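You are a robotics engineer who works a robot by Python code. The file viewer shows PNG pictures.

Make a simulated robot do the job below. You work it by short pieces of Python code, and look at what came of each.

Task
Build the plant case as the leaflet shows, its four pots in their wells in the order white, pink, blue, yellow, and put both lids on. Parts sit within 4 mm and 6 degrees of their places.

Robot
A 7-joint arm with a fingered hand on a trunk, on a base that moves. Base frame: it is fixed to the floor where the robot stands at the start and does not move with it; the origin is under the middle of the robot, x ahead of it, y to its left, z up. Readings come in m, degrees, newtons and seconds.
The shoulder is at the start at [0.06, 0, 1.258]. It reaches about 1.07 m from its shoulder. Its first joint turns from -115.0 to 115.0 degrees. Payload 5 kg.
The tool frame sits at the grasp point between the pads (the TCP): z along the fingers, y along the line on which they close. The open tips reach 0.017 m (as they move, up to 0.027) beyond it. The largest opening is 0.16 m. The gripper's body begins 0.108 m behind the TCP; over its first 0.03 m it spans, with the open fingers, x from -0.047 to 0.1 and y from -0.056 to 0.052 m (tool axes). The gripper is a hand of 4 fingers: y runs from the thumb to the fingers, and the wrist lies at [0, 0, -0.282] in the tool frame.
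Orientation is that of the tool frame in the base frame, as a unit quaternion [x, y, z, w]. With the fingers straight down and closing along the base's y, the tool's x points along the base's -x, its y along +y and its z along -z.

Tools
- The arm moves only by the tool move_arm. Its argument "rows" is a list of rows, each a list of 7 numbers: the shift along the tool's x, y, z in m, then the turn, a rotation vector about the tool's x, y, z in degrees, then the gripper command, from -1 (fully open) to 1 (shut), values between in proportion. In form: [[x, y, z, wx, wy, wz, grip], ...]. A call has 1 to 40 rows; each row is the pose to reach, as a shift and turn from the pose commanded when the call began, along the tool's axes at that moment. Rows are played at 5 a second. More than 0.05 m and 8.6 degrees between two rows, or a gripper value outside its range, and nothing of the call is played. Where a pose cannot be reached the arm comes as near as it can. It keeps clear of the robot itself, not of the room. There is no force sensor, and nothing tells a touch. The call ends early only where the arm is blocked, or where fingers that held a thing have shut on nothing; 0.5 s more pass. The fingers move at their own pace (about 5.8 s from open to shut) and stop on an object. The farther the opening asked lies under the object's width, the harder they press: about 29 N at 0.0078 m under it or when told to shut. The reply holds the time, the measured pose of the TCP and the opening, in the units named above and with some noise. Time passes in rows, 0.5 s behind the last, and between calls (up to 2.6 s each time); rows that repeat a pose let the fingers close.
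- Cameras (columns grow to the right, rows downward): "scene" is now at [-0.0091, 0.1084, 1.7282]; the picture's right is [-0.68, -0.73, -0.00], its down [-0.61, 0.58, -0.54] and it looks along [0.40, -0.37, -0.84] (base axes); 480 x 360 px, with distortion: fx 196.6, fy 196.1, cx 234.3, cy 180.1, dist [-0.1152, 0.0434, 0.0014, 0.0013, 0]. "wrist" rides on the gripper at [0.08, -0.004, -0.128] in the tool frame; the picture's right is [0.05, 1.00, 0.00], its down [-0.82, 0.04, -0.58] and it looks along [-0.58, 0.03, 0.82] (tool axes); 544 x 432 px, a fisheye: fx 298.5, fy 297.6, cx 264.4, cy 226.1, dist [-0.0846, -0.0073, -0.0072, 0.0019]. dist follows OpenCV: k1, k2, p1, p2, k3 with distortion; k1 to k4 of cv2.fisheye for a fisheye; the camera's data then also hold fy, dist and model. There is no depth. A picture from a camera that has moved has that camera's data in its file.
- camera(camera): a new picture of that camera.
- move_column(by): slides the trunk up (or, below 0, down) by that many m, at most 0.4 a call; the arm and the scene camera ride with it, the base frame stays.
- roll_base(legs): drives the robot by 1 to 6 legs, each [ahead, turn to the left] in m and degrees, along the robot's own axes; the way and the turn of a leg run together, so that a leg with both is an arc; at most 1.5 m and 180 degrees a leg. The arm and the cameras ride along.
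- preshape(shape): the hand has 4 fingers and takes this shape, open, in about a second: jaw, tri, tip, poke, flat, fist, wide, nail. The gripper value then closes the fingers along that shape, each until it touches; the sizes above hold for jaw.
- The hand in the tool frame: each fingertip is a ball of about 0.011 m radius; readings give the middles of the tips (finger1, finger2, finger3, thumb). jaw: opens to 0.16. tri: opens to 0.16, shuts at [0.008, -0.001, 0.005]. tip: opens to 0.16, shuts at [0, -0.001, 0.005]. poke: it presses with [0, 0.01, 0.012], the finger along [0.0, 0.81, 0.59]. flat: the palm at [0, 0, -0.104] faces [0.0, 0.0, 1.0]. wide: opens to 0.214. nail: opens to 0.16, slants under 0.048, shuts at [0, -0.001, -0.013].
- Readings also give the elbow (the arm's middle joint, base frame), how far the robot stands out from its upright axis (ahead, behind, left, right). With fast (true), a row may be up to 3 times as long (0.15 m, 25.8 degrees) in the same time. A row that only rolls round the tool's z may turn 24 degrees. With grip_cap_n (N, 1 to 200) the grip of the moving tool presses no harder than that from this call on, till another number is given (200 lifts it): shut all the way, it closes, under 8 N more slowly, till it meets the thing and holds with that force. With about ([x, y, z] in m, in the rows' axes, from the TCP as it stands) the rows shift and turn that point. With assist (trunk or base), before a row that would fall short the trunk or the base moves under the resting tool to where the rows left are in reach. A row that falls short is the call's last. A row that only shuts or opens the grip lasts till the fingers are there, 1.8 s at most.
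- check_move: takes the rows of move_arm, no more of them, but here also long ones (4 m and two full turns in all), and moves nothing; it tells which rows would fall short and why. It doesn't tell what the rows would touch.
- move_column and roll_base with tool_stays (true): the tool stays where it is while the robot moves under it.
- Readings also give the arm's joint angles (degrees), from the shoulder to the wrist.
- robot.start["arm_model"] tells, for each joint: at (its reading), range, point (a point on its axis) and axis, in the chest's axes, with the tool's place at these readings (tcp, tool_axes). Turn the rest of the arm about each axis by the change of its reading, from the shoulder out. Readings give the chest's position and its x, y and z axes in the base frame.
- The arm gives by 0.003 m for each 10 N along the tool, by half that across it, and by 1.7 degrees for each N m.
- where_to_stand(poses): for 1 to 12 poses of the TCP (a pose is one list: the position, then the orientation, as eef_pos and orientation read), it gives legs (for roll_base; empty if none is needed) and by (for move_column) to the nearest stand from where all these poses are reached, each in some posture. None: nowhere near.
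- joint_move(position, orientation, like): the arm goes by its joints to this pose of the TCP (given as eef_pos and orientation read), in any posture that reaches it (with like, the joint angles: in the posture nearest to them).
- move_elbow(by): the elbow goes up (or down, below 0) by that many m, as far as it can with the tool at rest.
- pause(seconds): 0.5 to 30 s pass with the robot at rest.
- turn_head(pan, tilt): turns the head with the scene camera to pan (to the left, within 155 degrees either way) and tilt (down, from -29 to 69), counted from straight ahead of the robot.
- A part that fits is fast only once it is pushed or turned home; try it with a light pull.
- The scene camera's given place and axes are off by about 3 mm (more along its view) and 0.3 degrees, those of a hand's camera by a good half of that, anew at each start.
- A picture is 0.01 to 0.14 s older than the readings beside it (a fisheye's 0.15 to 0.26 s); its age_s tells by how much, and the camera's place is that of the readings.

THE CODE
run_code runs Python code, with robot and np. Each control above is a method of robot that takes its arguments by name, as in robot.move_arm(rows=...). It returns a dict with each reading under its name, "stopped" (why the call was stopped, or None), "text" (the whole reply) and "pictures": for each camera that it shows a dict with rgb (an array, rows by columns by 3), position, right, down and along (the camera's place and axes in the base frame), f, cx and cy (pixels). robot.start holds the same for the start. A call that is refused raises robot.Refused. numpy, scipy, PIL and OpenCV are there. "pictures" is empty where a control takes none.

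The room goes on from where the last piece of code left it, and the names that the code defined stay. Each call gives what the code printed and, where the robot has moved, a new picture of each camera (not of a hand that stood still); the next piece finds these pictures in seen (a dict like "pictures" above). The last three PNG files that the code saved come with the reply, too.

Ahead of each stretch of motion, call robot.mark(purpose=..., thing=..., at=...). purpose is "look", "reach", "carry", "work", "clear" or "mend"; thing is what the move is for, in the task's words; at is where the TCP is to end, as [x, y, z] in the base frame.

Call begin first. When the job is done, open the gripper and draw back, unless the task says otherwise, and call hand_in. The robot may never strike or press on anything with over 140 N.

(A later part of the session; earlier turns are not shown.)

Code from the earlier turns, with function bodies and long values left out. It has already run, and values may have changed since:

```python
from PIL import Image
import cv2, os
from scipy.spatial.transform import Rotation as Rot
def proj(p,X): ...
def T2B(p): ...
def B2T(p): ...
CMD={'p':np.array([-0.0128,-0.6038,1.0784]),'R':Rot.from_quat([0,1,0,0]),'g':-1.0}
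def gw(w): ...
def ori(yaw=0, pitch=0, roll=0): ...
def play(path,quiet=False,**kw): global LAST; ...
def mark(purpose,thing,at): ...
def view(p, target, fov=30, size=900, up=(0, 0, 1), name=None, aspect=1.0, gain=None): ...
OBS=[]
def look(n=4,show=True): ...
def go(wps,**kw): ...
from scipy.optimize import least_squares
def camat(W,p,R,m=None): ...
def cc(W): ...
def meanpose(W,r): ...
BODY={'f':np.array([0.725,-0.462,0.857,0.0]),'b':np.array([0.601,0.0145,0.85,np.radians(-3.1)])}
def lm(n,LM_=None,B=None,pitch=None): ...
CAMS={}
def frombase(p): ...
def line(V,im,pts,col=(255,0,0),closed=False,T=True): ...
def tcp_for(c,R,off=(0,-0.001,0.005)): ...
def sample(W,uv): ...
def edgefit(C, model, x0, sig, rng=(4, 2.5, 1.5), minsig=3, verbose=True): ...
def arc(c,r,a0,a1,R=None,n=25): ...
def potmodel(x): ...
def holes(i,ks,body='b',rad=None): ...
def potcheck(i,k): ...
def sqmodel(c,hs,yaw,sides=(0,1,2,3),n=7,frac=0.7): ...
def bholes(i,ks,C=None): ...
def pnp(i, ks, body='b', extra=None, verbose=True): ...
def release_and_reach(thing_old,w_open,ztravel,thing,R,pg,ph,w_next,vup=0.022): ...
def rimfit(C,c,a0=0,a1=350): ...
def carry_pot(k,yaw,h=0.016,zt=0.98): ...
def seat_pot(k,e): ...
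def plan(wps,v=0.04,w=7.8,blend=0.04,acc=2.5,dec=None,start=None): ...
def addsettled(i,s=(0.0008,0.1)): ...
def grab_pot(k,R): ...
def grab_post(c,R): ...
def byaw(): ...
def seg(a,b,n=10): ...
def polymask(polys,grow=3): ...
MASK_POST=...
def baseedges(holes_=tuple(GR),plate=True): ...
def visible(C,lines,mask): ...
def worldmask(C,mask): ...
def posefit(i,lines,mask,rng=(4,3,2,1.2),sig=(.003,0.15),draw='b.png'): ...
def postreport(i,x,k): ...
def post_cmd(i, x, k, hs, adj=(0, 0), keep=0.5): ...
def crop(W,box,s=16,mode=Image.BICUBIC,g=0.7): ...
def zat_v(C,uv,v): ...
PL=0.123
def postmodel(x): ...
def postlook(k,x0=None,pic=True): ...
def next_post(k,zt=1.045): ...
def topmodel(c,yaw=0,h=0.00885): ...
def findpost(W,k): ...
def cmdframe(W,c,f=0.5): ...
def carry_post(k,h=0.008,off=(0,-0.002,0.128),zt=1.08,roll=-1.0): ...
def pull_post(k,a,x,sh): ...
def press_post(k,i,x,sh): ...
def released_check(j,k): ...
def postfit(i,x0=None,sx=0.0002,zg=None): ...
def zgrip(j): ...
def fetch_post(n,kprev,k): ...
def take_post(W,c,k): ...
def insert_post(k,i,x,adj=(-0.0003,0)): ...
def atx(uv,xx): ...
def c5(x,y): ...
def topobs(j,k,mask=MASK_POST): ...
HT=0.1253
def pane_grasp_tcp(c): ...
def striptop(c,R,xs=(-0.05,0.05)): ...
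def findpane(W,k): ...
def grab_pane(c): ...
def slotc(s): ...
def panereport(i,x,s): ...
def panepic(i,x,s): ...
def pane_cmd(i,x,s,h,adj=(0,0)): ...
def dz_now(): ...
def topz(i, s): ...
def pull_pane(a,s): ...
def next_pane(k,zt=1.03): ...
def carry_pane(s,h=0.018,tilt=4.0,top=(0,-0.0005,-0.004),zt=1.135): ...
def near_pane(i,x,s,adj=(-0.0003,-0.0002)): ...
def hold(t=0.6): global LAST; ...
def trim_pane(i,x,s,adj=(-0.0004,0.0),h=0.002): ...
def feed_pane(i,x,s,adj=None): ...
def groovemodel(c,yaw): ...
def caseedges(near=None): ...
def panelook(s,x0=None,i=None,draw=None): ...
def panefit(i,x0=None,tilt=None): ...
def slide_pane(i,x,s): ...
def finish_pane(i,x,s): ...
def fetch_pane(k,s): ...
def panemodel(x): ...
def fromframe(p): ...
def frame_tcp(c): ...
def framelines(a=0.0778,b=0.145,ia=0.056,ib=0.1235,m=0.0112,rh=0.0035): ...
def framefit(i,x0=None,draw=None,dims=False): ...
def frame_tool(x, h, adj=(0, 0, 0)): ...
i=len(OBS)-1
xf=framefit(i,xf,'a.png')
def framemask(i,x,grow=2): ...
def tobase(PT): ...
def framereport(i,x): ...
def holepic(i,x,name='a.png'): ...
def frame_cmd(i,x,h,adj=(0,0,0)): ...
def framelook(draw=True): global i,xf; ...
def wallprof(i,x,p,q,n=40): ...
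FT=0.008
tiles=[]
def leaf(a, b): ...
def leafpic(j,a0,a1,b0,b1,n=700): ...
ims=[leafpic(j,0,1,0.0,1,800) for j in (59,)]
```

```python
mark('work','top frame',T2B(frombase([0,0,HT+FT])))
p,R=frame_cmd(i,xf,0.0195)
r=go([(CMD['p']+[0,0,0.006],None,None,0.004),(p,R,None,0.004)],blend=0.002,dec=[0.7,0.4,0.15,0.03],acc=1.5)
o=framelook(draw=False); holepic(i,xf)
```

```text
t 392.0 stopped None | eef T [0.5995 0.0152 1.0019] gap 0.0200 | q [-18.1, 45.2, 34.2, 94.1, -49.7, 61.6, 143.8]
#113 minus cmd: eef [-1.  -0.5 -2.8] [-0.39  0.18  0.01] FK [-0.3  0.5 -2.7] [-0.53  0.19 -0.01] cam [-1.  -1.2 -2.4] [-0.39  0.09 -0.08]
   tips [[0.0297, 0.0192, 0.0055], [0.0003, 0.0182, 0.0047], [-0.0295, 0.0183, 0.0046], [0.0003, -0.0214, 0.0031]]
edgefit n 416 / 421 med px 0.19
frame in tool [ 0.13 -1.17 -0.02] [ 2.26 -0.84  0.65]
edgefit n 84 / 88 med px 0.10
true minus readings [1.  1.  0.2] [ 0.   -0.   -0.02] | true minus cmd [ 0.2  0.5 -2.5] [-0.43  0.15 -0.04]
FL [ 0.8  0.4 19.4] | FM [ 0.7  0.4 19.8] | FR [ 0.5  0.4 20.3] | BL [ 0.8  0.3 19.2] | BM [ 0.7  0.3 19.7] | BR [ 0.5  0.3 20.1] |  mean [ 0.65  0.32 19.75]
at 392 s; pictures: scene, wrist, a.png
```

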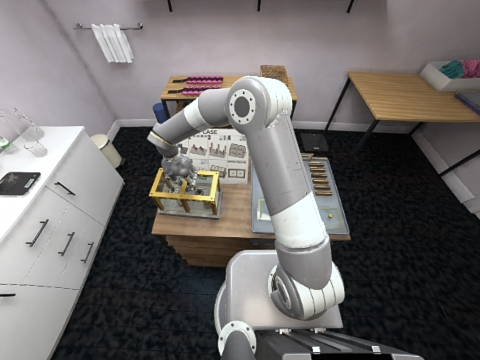

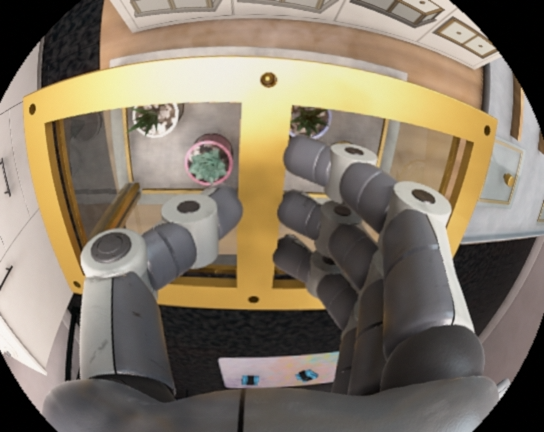

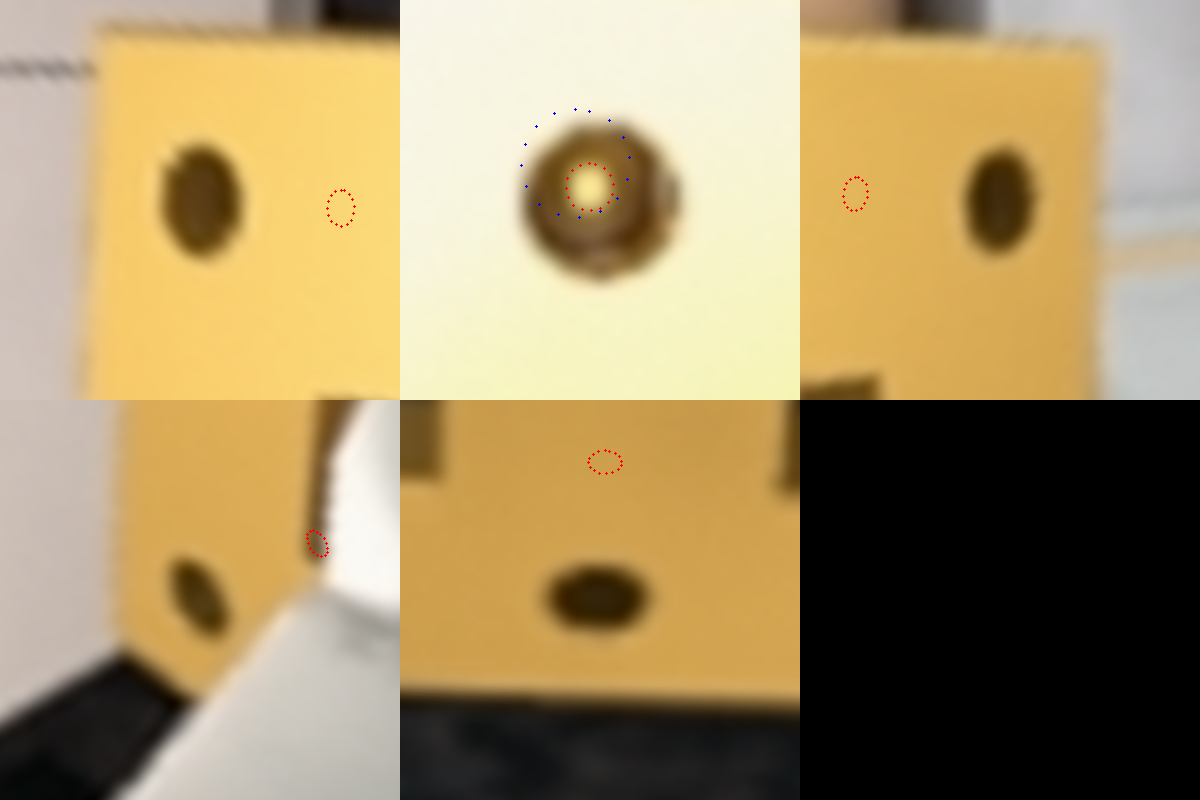

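```python
pn=CMD['p']+T2B([-0.0005,-0.0009,-0.0187])
r=go([(pn+[0,0,0.014],None,None,0.003),(pn,None,None,0.003),(pn+[0,0,-0.0145],None,None,0.0025)],blend=0.001,dec=[0.7,0.4,0.15,0.03],acc=1.5)
o=framelook(draw=False); holepic(i,xf)
```

```text
t 395.3 stopped None | eef T [0.599  0.0165 0.9799] gap 0.0201 | q [-18.5, 47.5, 33.7, 94.2, -51.2, 58.8, 146.4]
#114 minus cmd: eef [-1.   1.7  8.4] [-0.21 -0.25 -0.09] FK [0.4 2.4 8.4] [-0.16 -0.36 -0.04] cam [-0.8  2.1  9.3] [-0.09 -0.28 -0.18]
   tips [[0.0297, 0.0192, 0.0055], [-0.0006, 0.0193, 0.0064], [-0.0303, 0.0192, 0.0052], [0.0, -0.0196, 0.0027]]
edgefit n 283 / 420 med px 0.24
frame in tool [-0.36  0.07 -0.97] [ 3.39 -1.09  0.65]
edgefit n 84 / 90 med px 0.10
true minus readings [-0.1 -0.1 -0.4] [ 0.01  0.   -0.02] | true minus cmd [-0.6  2.   8.3] [-0.15 -0.3  -0.12]
FL [-0.9 -0.1  1.1] | FM [-1.1 -0.1 -1.8] | FR [-1.4 -0.  -4.7] | BL [-0.9 -0.4  1.3] | BM [-1.1 -0.3 -1.6] | BR [-1.4 -0.3 -4.5] |  mean [-1.13 -0.21 -1.72]
at 395 s; pictures: scene, wrist, a.png
```

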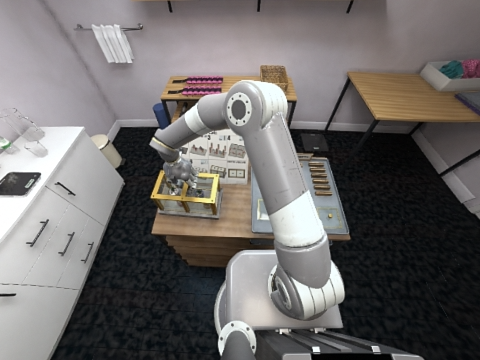

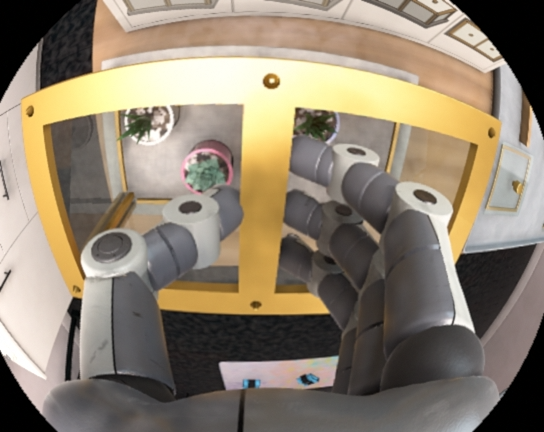

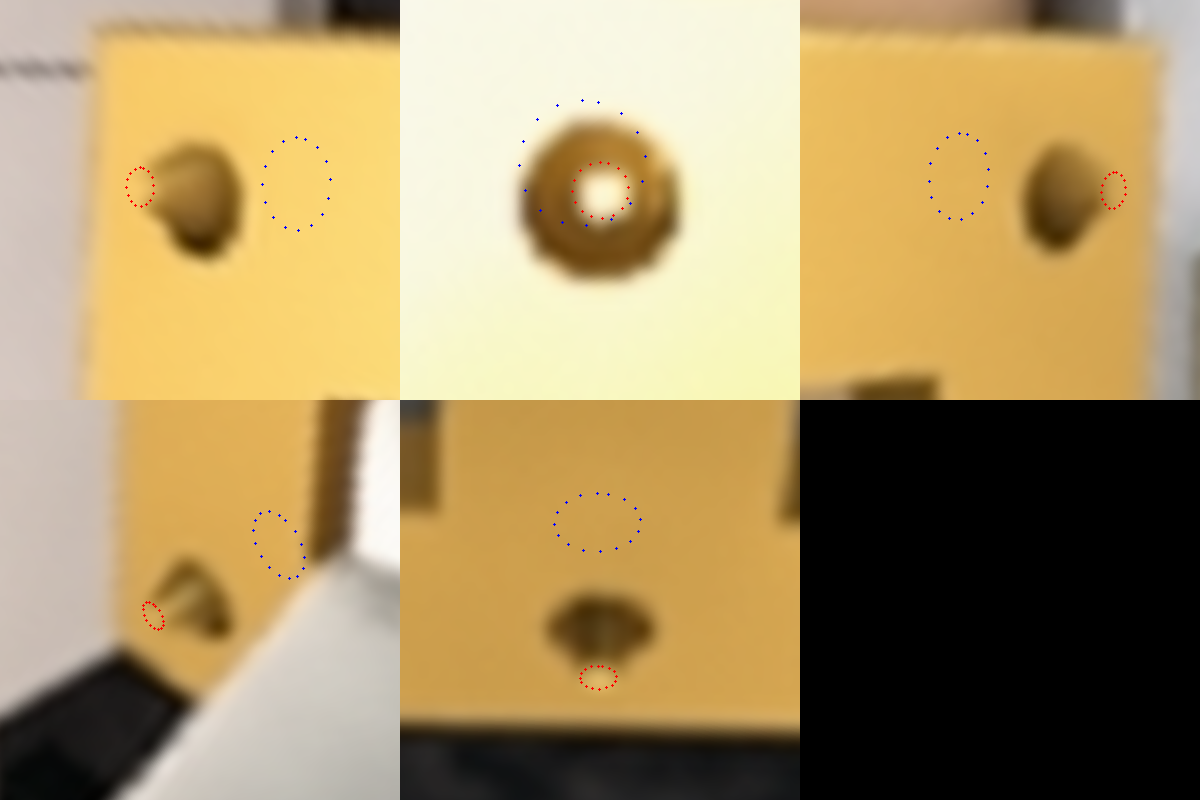

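```python
def seatedx(i,h=0.001):
    pt,Rt=OBS[i]['true']; return np.r_[Rt.inv().apply(T2B(frombase([0,0,HT+FT+h]))-pt),(Rt.inv()*ori(180+byaw())).as_rotvec()]
xf=framefit(i,seatedx(i),'b.png'); framereport(i,xf); holepic(i,xf)
```

```text
edgefit n 415 / 427 med px 0.17
frame in tool [-0.03  0.12 -3.74] [ 2.17 -1.22  0.53]
FL [-0.9 -0.3  1.1] | FM [-0.9 -0.3  1.1] | FR [-0.9 -0.3  1.1] | BL [-0.9 -0.3  1. ] | BM [-0.9 -0.3  1. ] | BR [-0.9 -0.3  1. ] |  mean [-0.87 -0.33  1.05]
at 395 s; pictures: b.png, a.png
```

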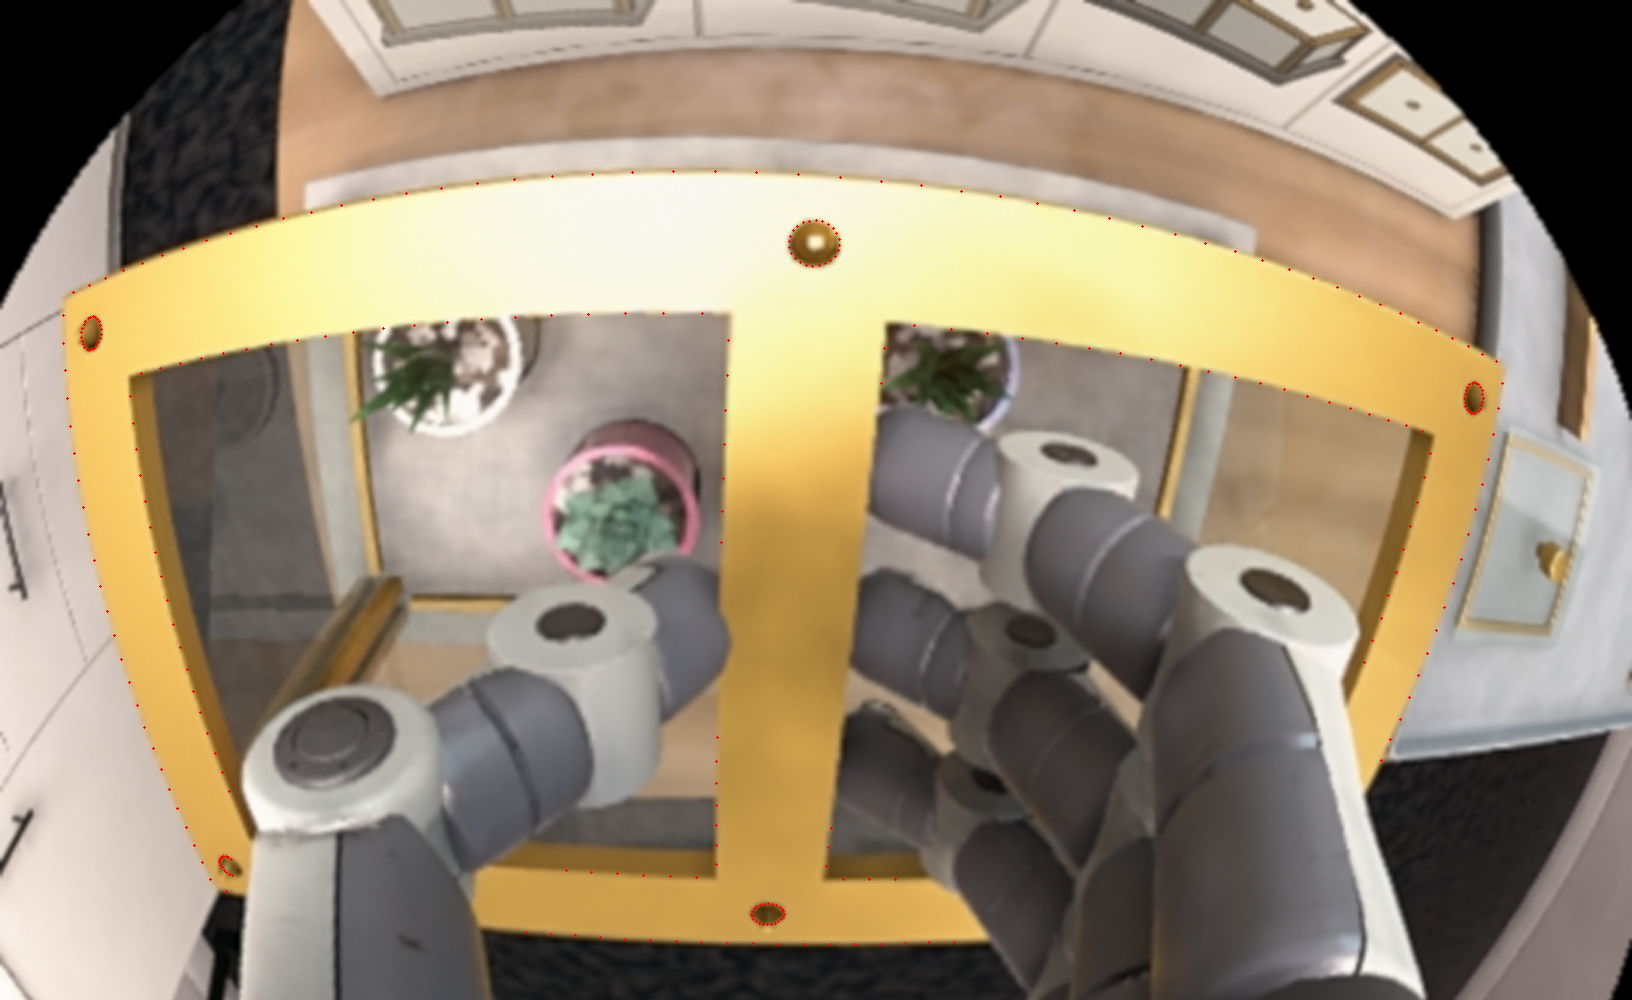

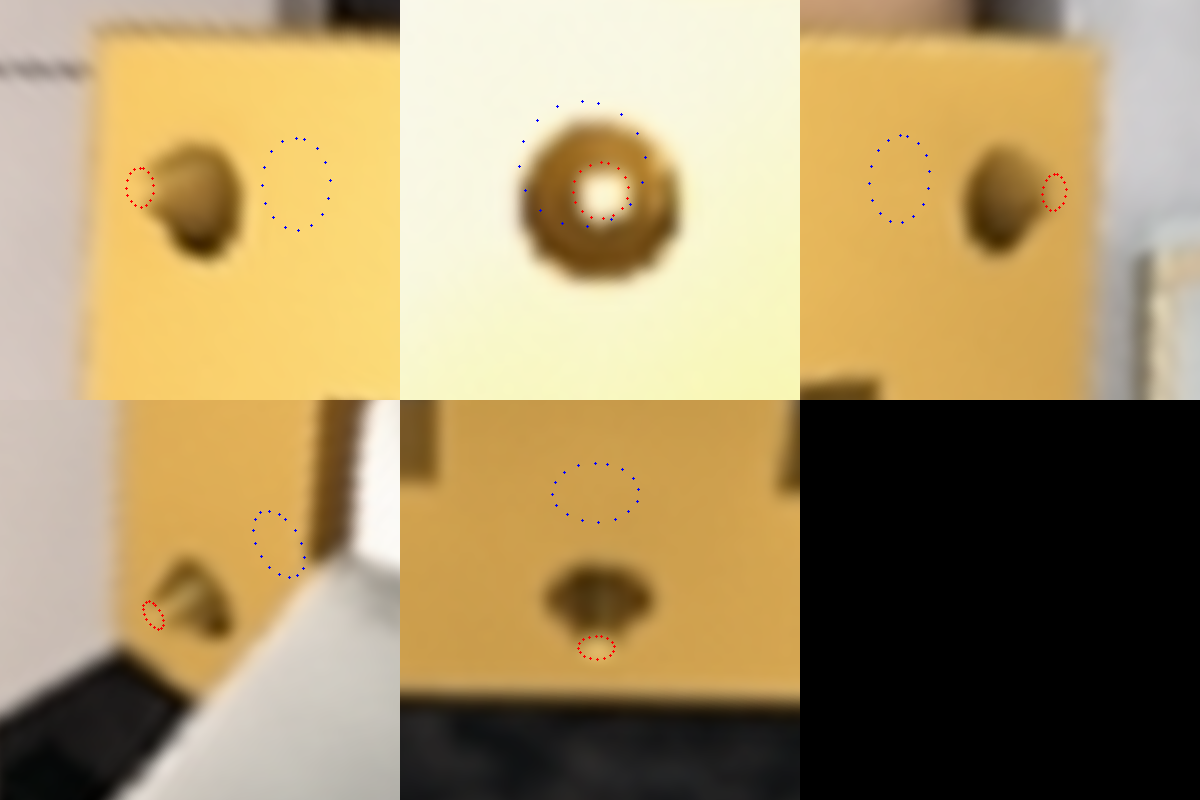

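```python
p=CMD['p']+T2B([0.0004,0.0006,0.0132])
r=go([(p,None,None,0.003)],dec=[0.7,0.3,0.05],acc=1.5)
def framelook2(h=0.001):
    global i,xf
    W=look(); i=len(OBS)-1
    posefit(i,baseedges(()),framemask(i,xf),sig=(.003,0.05),draw=None)
    xf=framefit(i,seatedx(i,h),'b.png'); return framereport(i,xf)
o=framelook2(0.002); holepic(i,xf)
```

```text
t 396.9 stopped None | eef T [0.6002 0.0169 0.9832] gap 0.0193 | q [-18.5, 47.1, 33.7, 94.2, -50.7, 59.5, 145.7]
#115 minus cmd: eef [-0.2  1.6 -1.5] [-0.36 -0.04  0.02] FK [-0.3  1.4 -2.6] [-0.44  0.06 -0.05] cam [-0.6  1.4 -1.3] [-0.32 -0.01 -0.18]
   tips [[0.0303, 0.0205, 0.0059], [-0.0006, 0.0193, 0.0064], [-0.0302, 0.0186, 0.0065], [0.0, -0.0196, 0.0027]]
edgefit n 87 / 91 med px 0.10
true minus readings [-0.4 -0.3 -0.2] [ 0.01  0.   -0.03] | true minus cmd [-0.8  1.1 -2. ] [-0.36  0.   -0.1 ]
edgefit n 416 / 423 med px 0.19
frame in tool [-0.03  0.31 -2.22] [ 2.92 -1.03  0.46]
FL [-0.9 -0.9  3.8] | FM [-0.6 -0.9  2.6] | FR [-0.4 -0.8  1.3] | BL [-0.9 -0.6  3.5] | BM [-0.6 -0.6  2.3] | BR [-0.4 -0.6  1. ] |  mean [-0.64 -0.74  2.43]
at 397 s; pictures: scene, wrist, b.png, a.png
```

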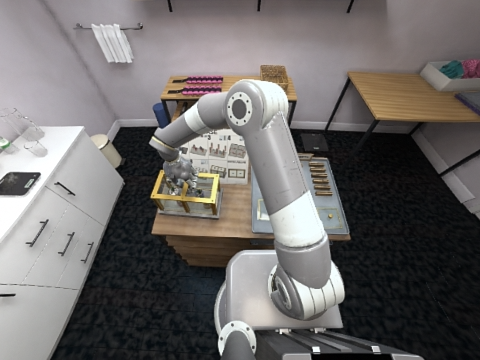

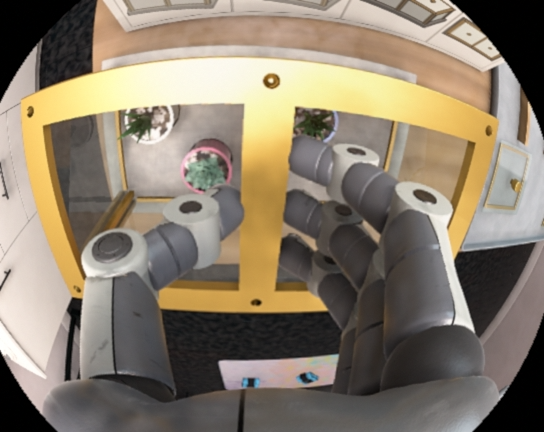

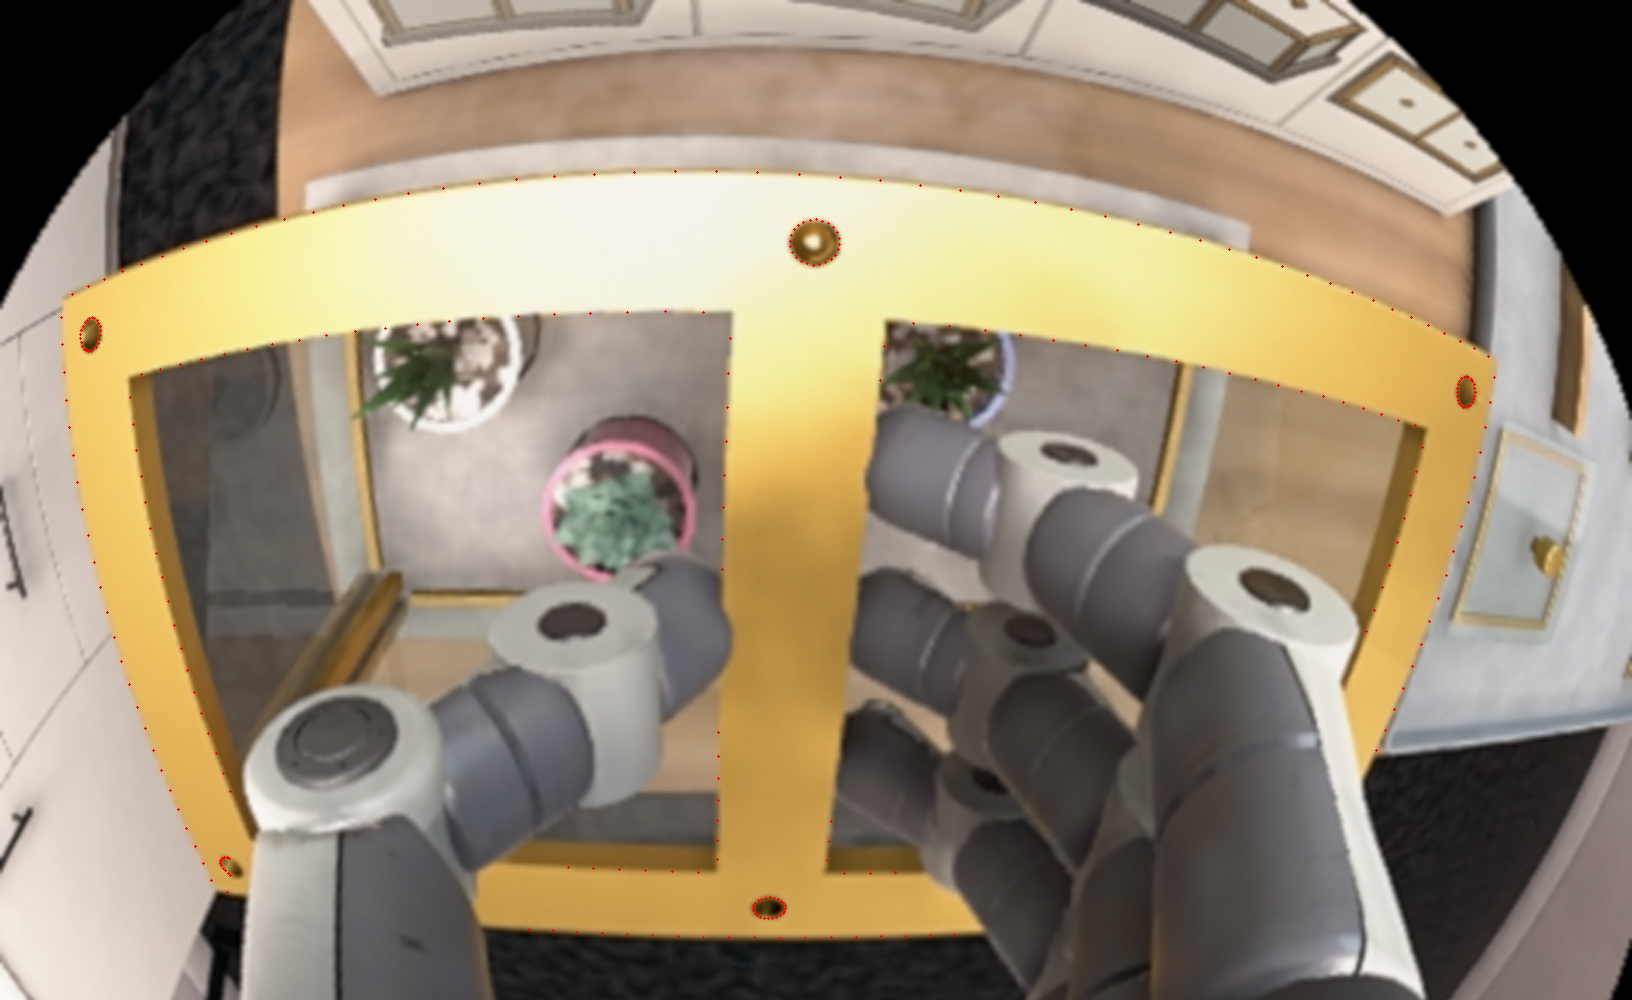

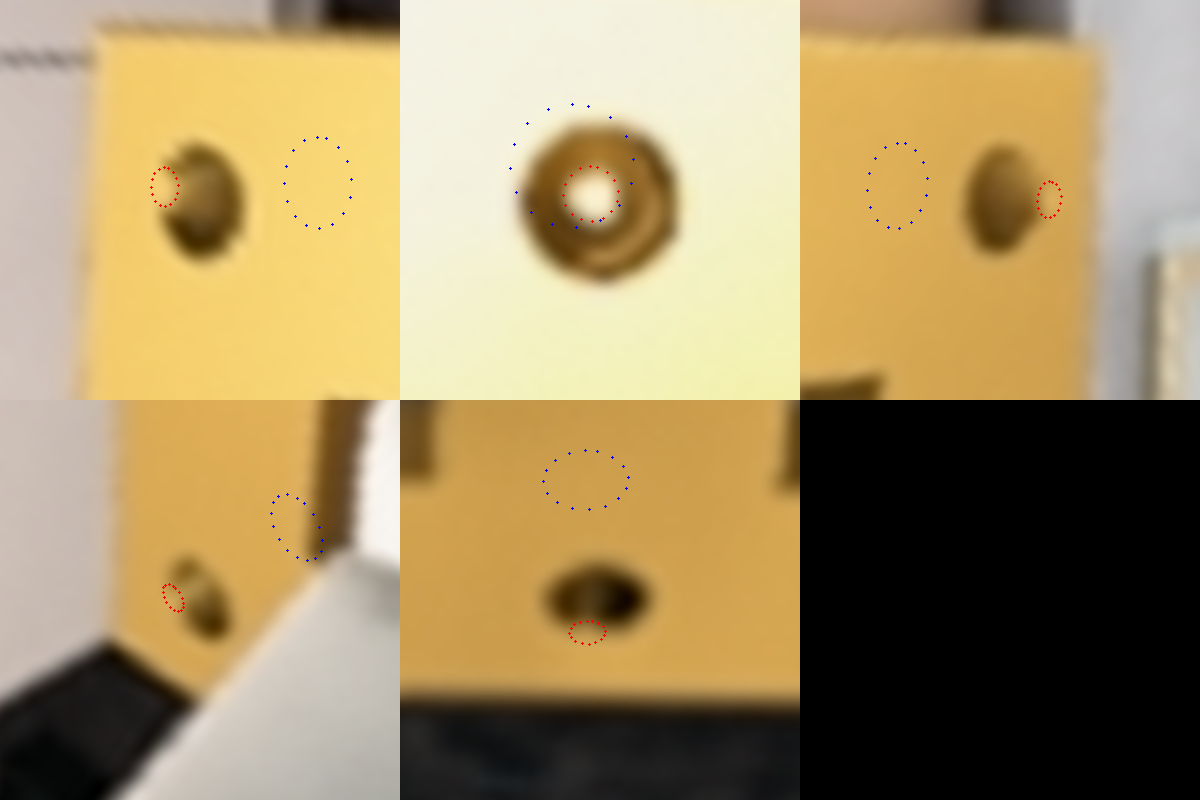

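```python
p=CMD['p']+T2B([0.0006,0.0004,-0.0045])
mark('carry','top frame',p)
r=go([(p,None,None,0.002)],dec=[0.6,0.2],acc=1.5,quiet=True)
mark('clear','top frame',p)
r=play([(CMD['p'].copy(),CMD['R'],gw(0.040))])
o=framelook2(0.001); holepic(i,xf)
```

```text
t 399.0 stopped None | eef T [0.6003 0.0171 0.9785] gap 0.0400 | q [-18.7, 47.5, 33.4, 94.2, -50.8, 58.8, 146.1]
#116 minus cmd: eef [-0.7  1.3 -1.7] [-0.36 -0.04  0.02] FK [-1.7  0.8 -2. ] [-0.31 -0.09 -0.02] cam [-0.8  0.9 -1.9] [-0.23 -0.01 -0.08]
   tips [[0.0299, 0.0308, 0.0058], [-0.0002, 0.0299, 0.007], [-0.0297, 0.0296, 0.0056], [0.0007, -0.0326, 0.0035]]
edgefit n 83 / 90 med px 0.10
true minus readings [-0.6 -0.  -0.7] [ 0.   -0.   -0.05] | true minus cmd [-1.6  1.  -2.6] [-0.3  -0.05 -0.08]
edgefit n 392 / 434 med px 0.21
frame in tool [ 0.62  0.3  -5.82] [ 2.37 -0.98  0.42]
FL [-0.7 -0.6  1.1] | FM [-0.3 -0.6  1. ] | FR [ 0.1 -0.6  0.9] | BL [-0.7 -0.2  1. ] | BM [-0.3 -0.2  0.9] | BR [ 0.1 -0.2  0.8] |  mean [-0.31 -0.39  0.97]
at 399 s; pictures: scene, wrist, b.png, a.png
```

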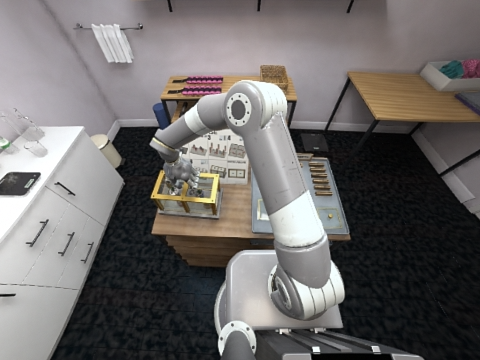

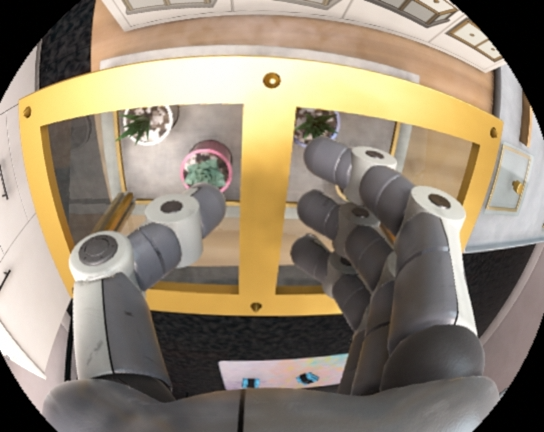

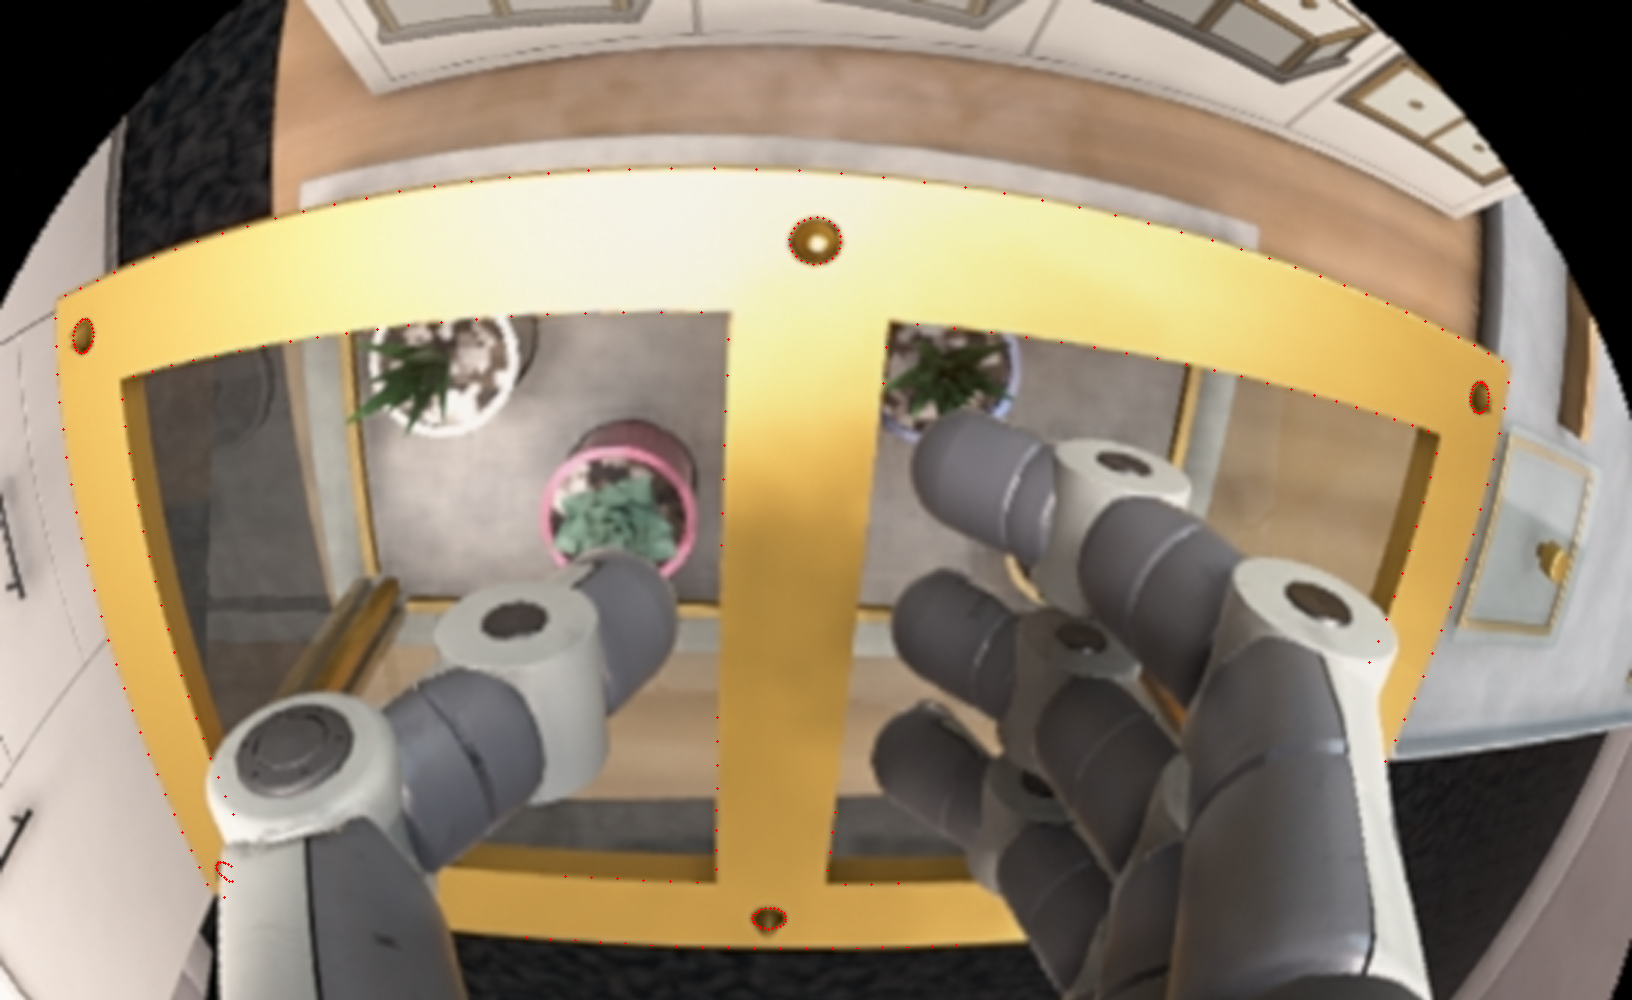

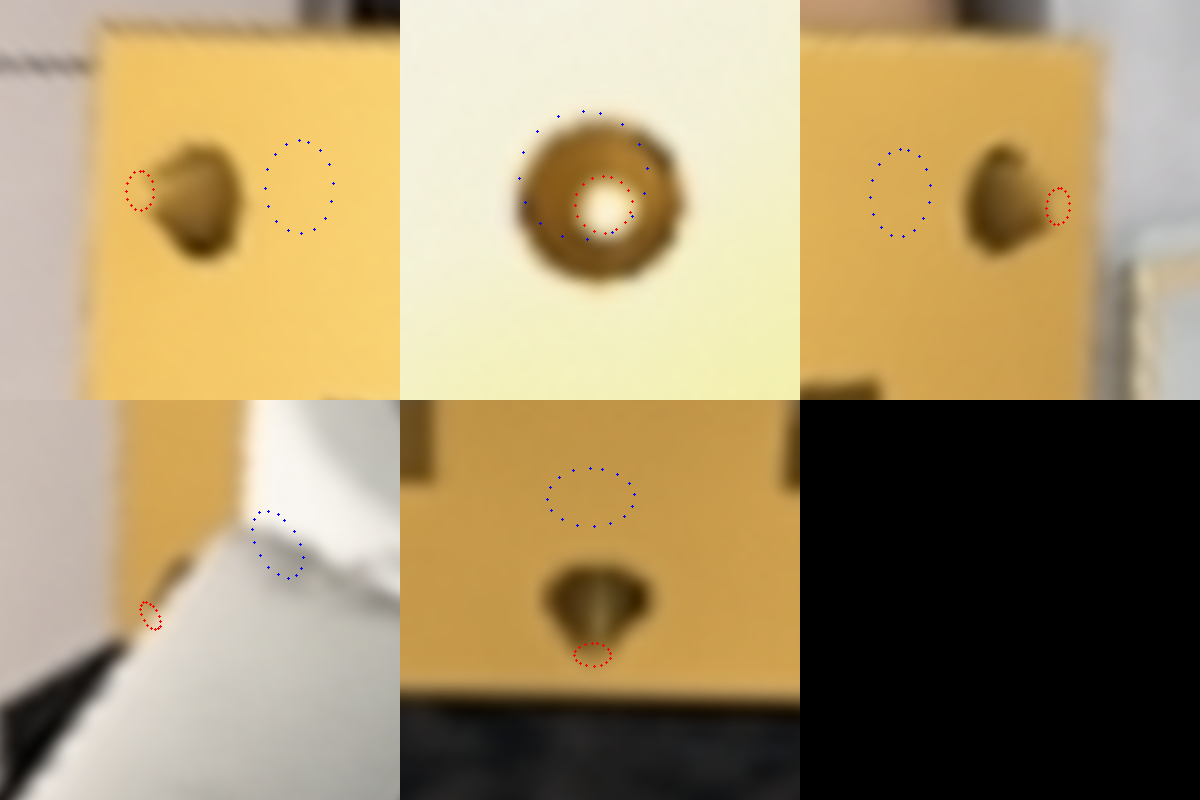

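```python
def camof(j):
    W=OBS[j]
    return dict(CAMS[j],rgb=W['rgb']) if j in CAMS else camat(W,*meanpose(W,W['r']))
KL=np.array([0.5682,-0.386,0.853]); KR=np.array([0.5271,-0.6864,0.851])
for K,name,js in ((KL,'a.png',(0,1,4,8,13,104)),(KR,'b.png',(4,5,8,9,97,98))):
    tiles=[]
    for j in js:
        C=camof(j); c=T2B(K-[0,0,0.018]); d=np.linalg.norm(c-C['position'])
        q=view(C,c,fov=np.degrees(0.16/d),size=520); im=q['rgb'].copy(); cv2.putText(im,str(j),(5,15),0,0.5,(0,255,255),1); tiles.append(im)
    Image.fromarray(np.vstack([np.hstack(tiles[:3]),np.hstack(tiles[3:])])).save(name)
```

```text
at 399 s; pictures: a.png, b.png
```

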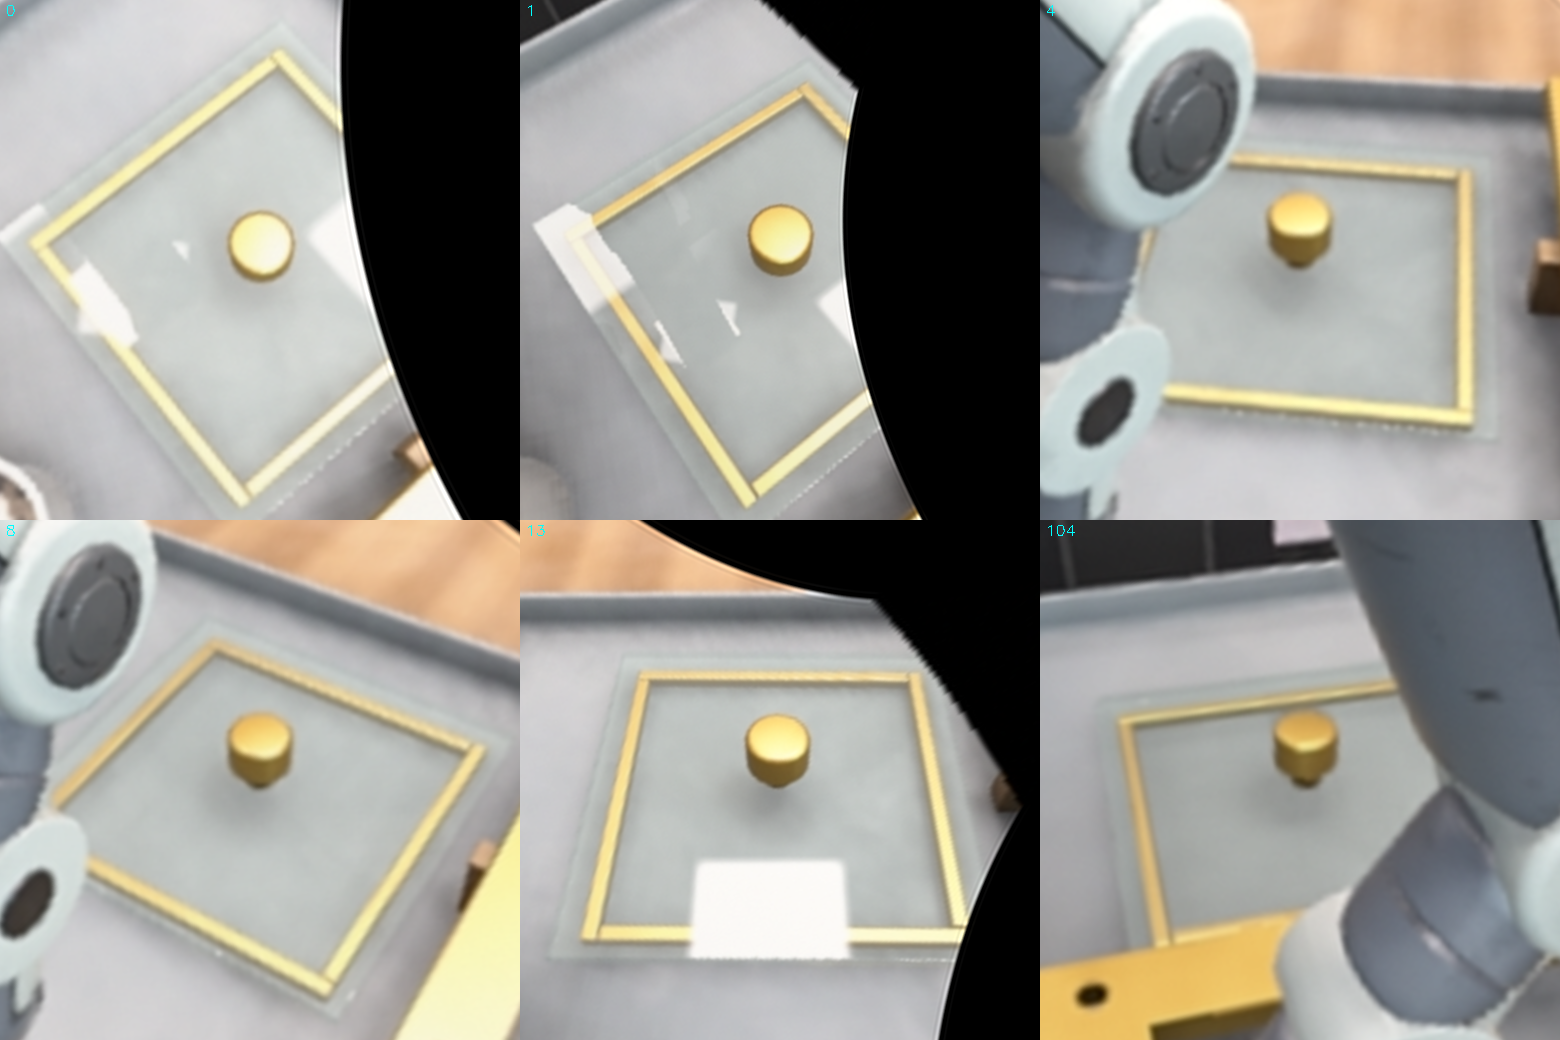

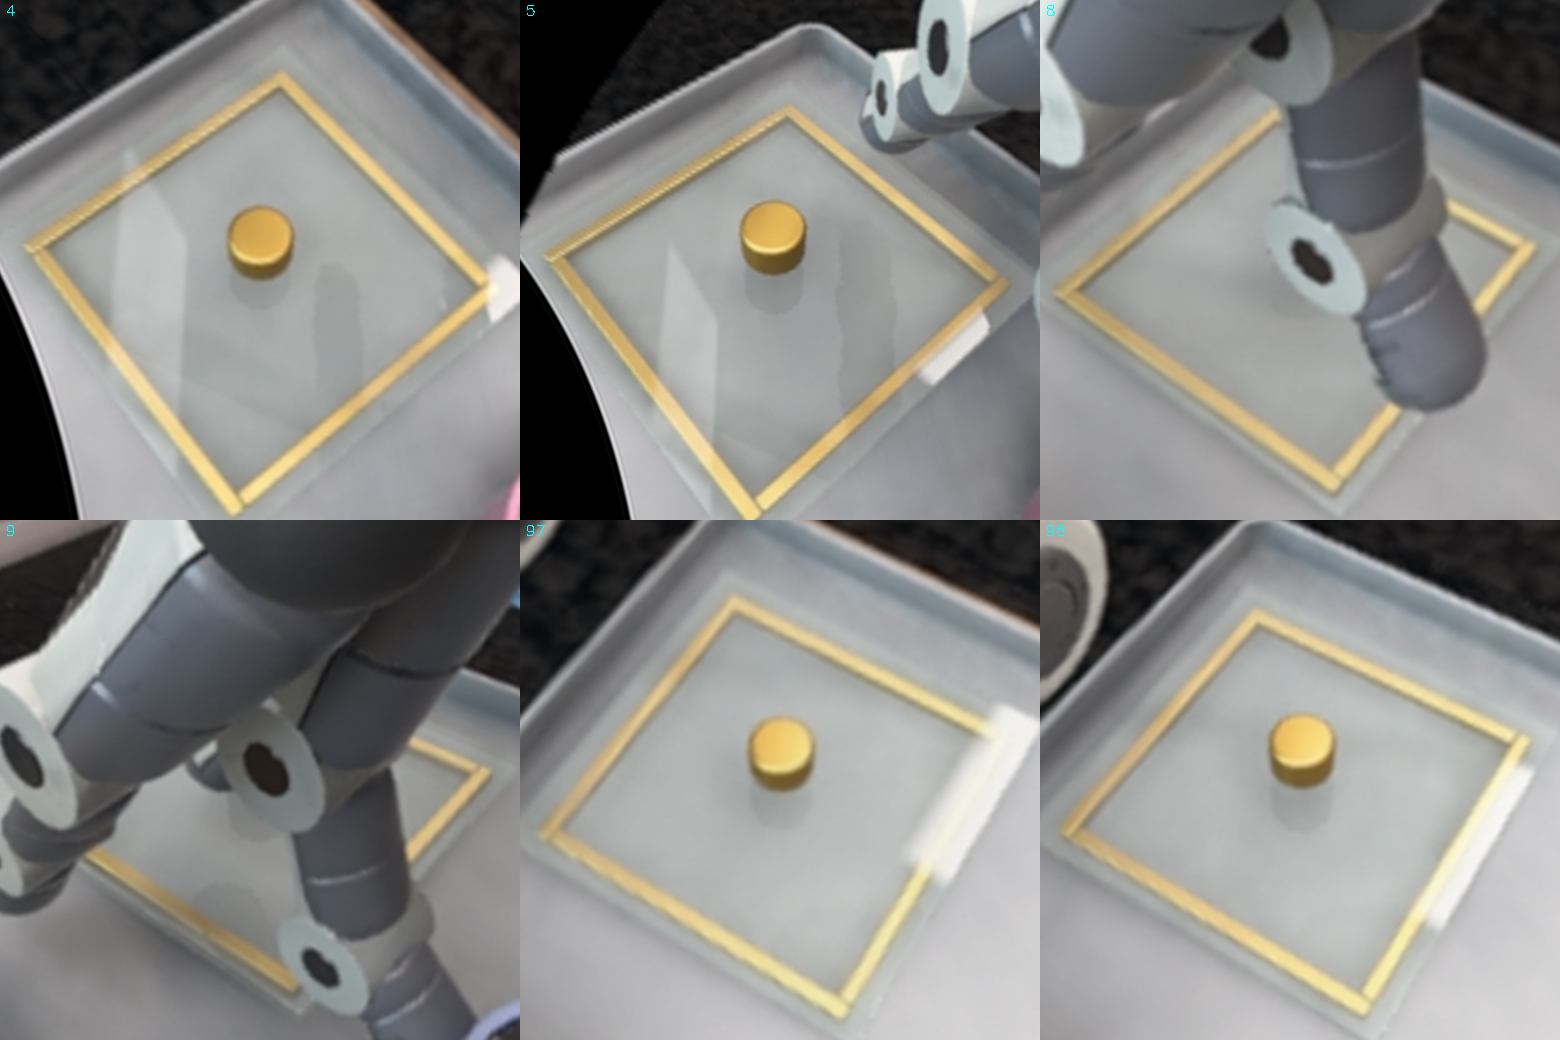

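```python
def liplines(hs,n=30):
    e=hs-0.007
    return [seg([hs,-e,0],[hs,e,0],n),seg([-hs,-e,0],[-hs,e,0],n),seg([-e,hs,0],[e,hs,0],n),seg([-e,-hs,0],[e,-hs,0],n)]
def ridge(C,lines,r_=9,thr=25):
    U=[proj(C,m) for m in lines]; N=[]
    for u in U:
        t=np.gradient(u,axis=0); t/=np.linalg.norm(t,axis=1,keepdims=True); N.append(np.c_[-t[:,1],t[:,0]])
    U=np.concatenate(U); N=np.concatenate(N); s=np.arange(-r_,r_+.01,0.2)
    pr=sample(C,U[:,None]+s[None,:,None]*N[:,None]); y=(pr[...,0]+pr[...,1])/2-pr[...,2]
    bg=(y[:,:5].mean(1)+y[:,-5:].mean(1))/2; pk=y.max(1)-bg
    ok=(pk>thr)&(np.abs(y[:,:5].mean(1)-y[:,-5:].mean(1))<0.25*pk)&(np.hypot(*(U-[264.4,226.1]).T)<280)&(U[:,1]>r_)&(U[:,0]>r_)&(U[:,0]<544-r_)
    w=np.clip(y-bg[:,None]-0.3*pk[:,None],0,None); w=np.minimum(w,0.4*pk[:,None]); c=(w*s).sum(1)/(w.sum(1)+1e-9)
    return U+c[:,None]*N,N,ok
def lidworld(y): return [T2B(y[:3]+Rot.from_euler('z',y[3]).apply(l)) for l in liplines(y[4])]
def lidmulti(js,y0,sig=(.01,.01,.01,.1,.01)):
    y=np.array(y0,float); y0=y.copy(); Cs=[camof(j) for j in js]
    for it in range(3):
        D=[ridge(C,lidworld(y),12 if it==0 else 9) for C in Cs]
        f=lambda z: np.r_[np.concatenate([((np.concatenate([proj(C,m) for m in lidworld(z)])-E)*N).sum(1)[ok] for C,(E,N,ok) in zip(Cs,D)]),(z-y0)/np.array(sig)]
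        sol=least_squares(f,y,x_scale=sig,loss='soft_l1'); y=sol.x
    print([int(d[2].sum()) for d in D],np.round(y[:3],4),'yaw',round(np.degrees(y[3]),2),'hs',round(y[4]*1000,2),'med',round(np.median(np.abs(sol.fun)),2)); return y
yL=lidmulti((0,1,4,8,12,13,104,106),[0.5682,-0.386,0.829,-0.017,0.052])
yR=lidmulti((4,5,8,9,97,98,90,91),[0.5271,-0.6864,0.829,0,0.052])
tiles=[]
for y,js in ((yL,(4,8,13,104)),(yR,(4,5,97,98))):
  for j in js:
    C=camof(j); yy=lidmulti((j,),[y[0],y[1],0.829,y[3],(yL[4]+yR[4])/2],sig=(.01,.01,.01,.01,1e-6)); c=yy[:3]
    d=np.linalg.norm(T2B(c)-C['position']); q=view(C,T2B(c+[0,0,0.015]),fov=np.degrees(0.045/d),size=400); im=q['rgb'].copy()
    for z,rr in ((0.024,0.01),(0.012,0.01),(0.0045,0.005)):
        for u in proj(q,T2B(arc(c+[0,0,z],rr,0,345,n=30))): cv2.circle(im,tuple(int(a) for a in u.round()),1,(255,0,0),-1)
    tiles.append(im)
Image.fromarray(np.vstack([np.hstack(tiles[:4]),np.hstack(tiles[4:])])).save('a.png')
```

```text
[70, 64, 76, 112, 118, 92, 53, 36] [ 0.5674 -0.3849  0.8302] yaw -1.28 hs 52.37 med 0.29
[120, 120, 85, 42, 105, 120, 99, 118] [ 0.5284 -0.6857  0.8313] yaw 0.48 hs 52.16 med 0.54
[76] [ 0.568  -0.3848  0.8296] yaw -1.23 hs 52.26 med 0.04
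[112] [ 0.5678 -0.3854  0.8303] yaw -1.2 hs 52.26 med 0.04
[91] [ 0.5674 -0.3848  0.831 ] yaw -1.29 hs 52.26 med 0.1
[54] [ 0.5691 -0.3845  0.8306] yaw -1.29 hs 52.26 med 0.03
[120] [ 0.5279 -0.6854  0.8304] yaw 0.43 hs 52.26 med 0.05
[120] [ 0.5302 -0.686   0.8311] yaw 0.6 hs 52.26 med 0.06
[105] [ 0.5273 -0.6859  0.8316] yaw 0.58 hs 52.26 med 0.03
[120] [ 0.5271 -0.686   0.8312] yaw 0.59 hs 52.26 med 0.1
at 399 s; pictures: a.png
```

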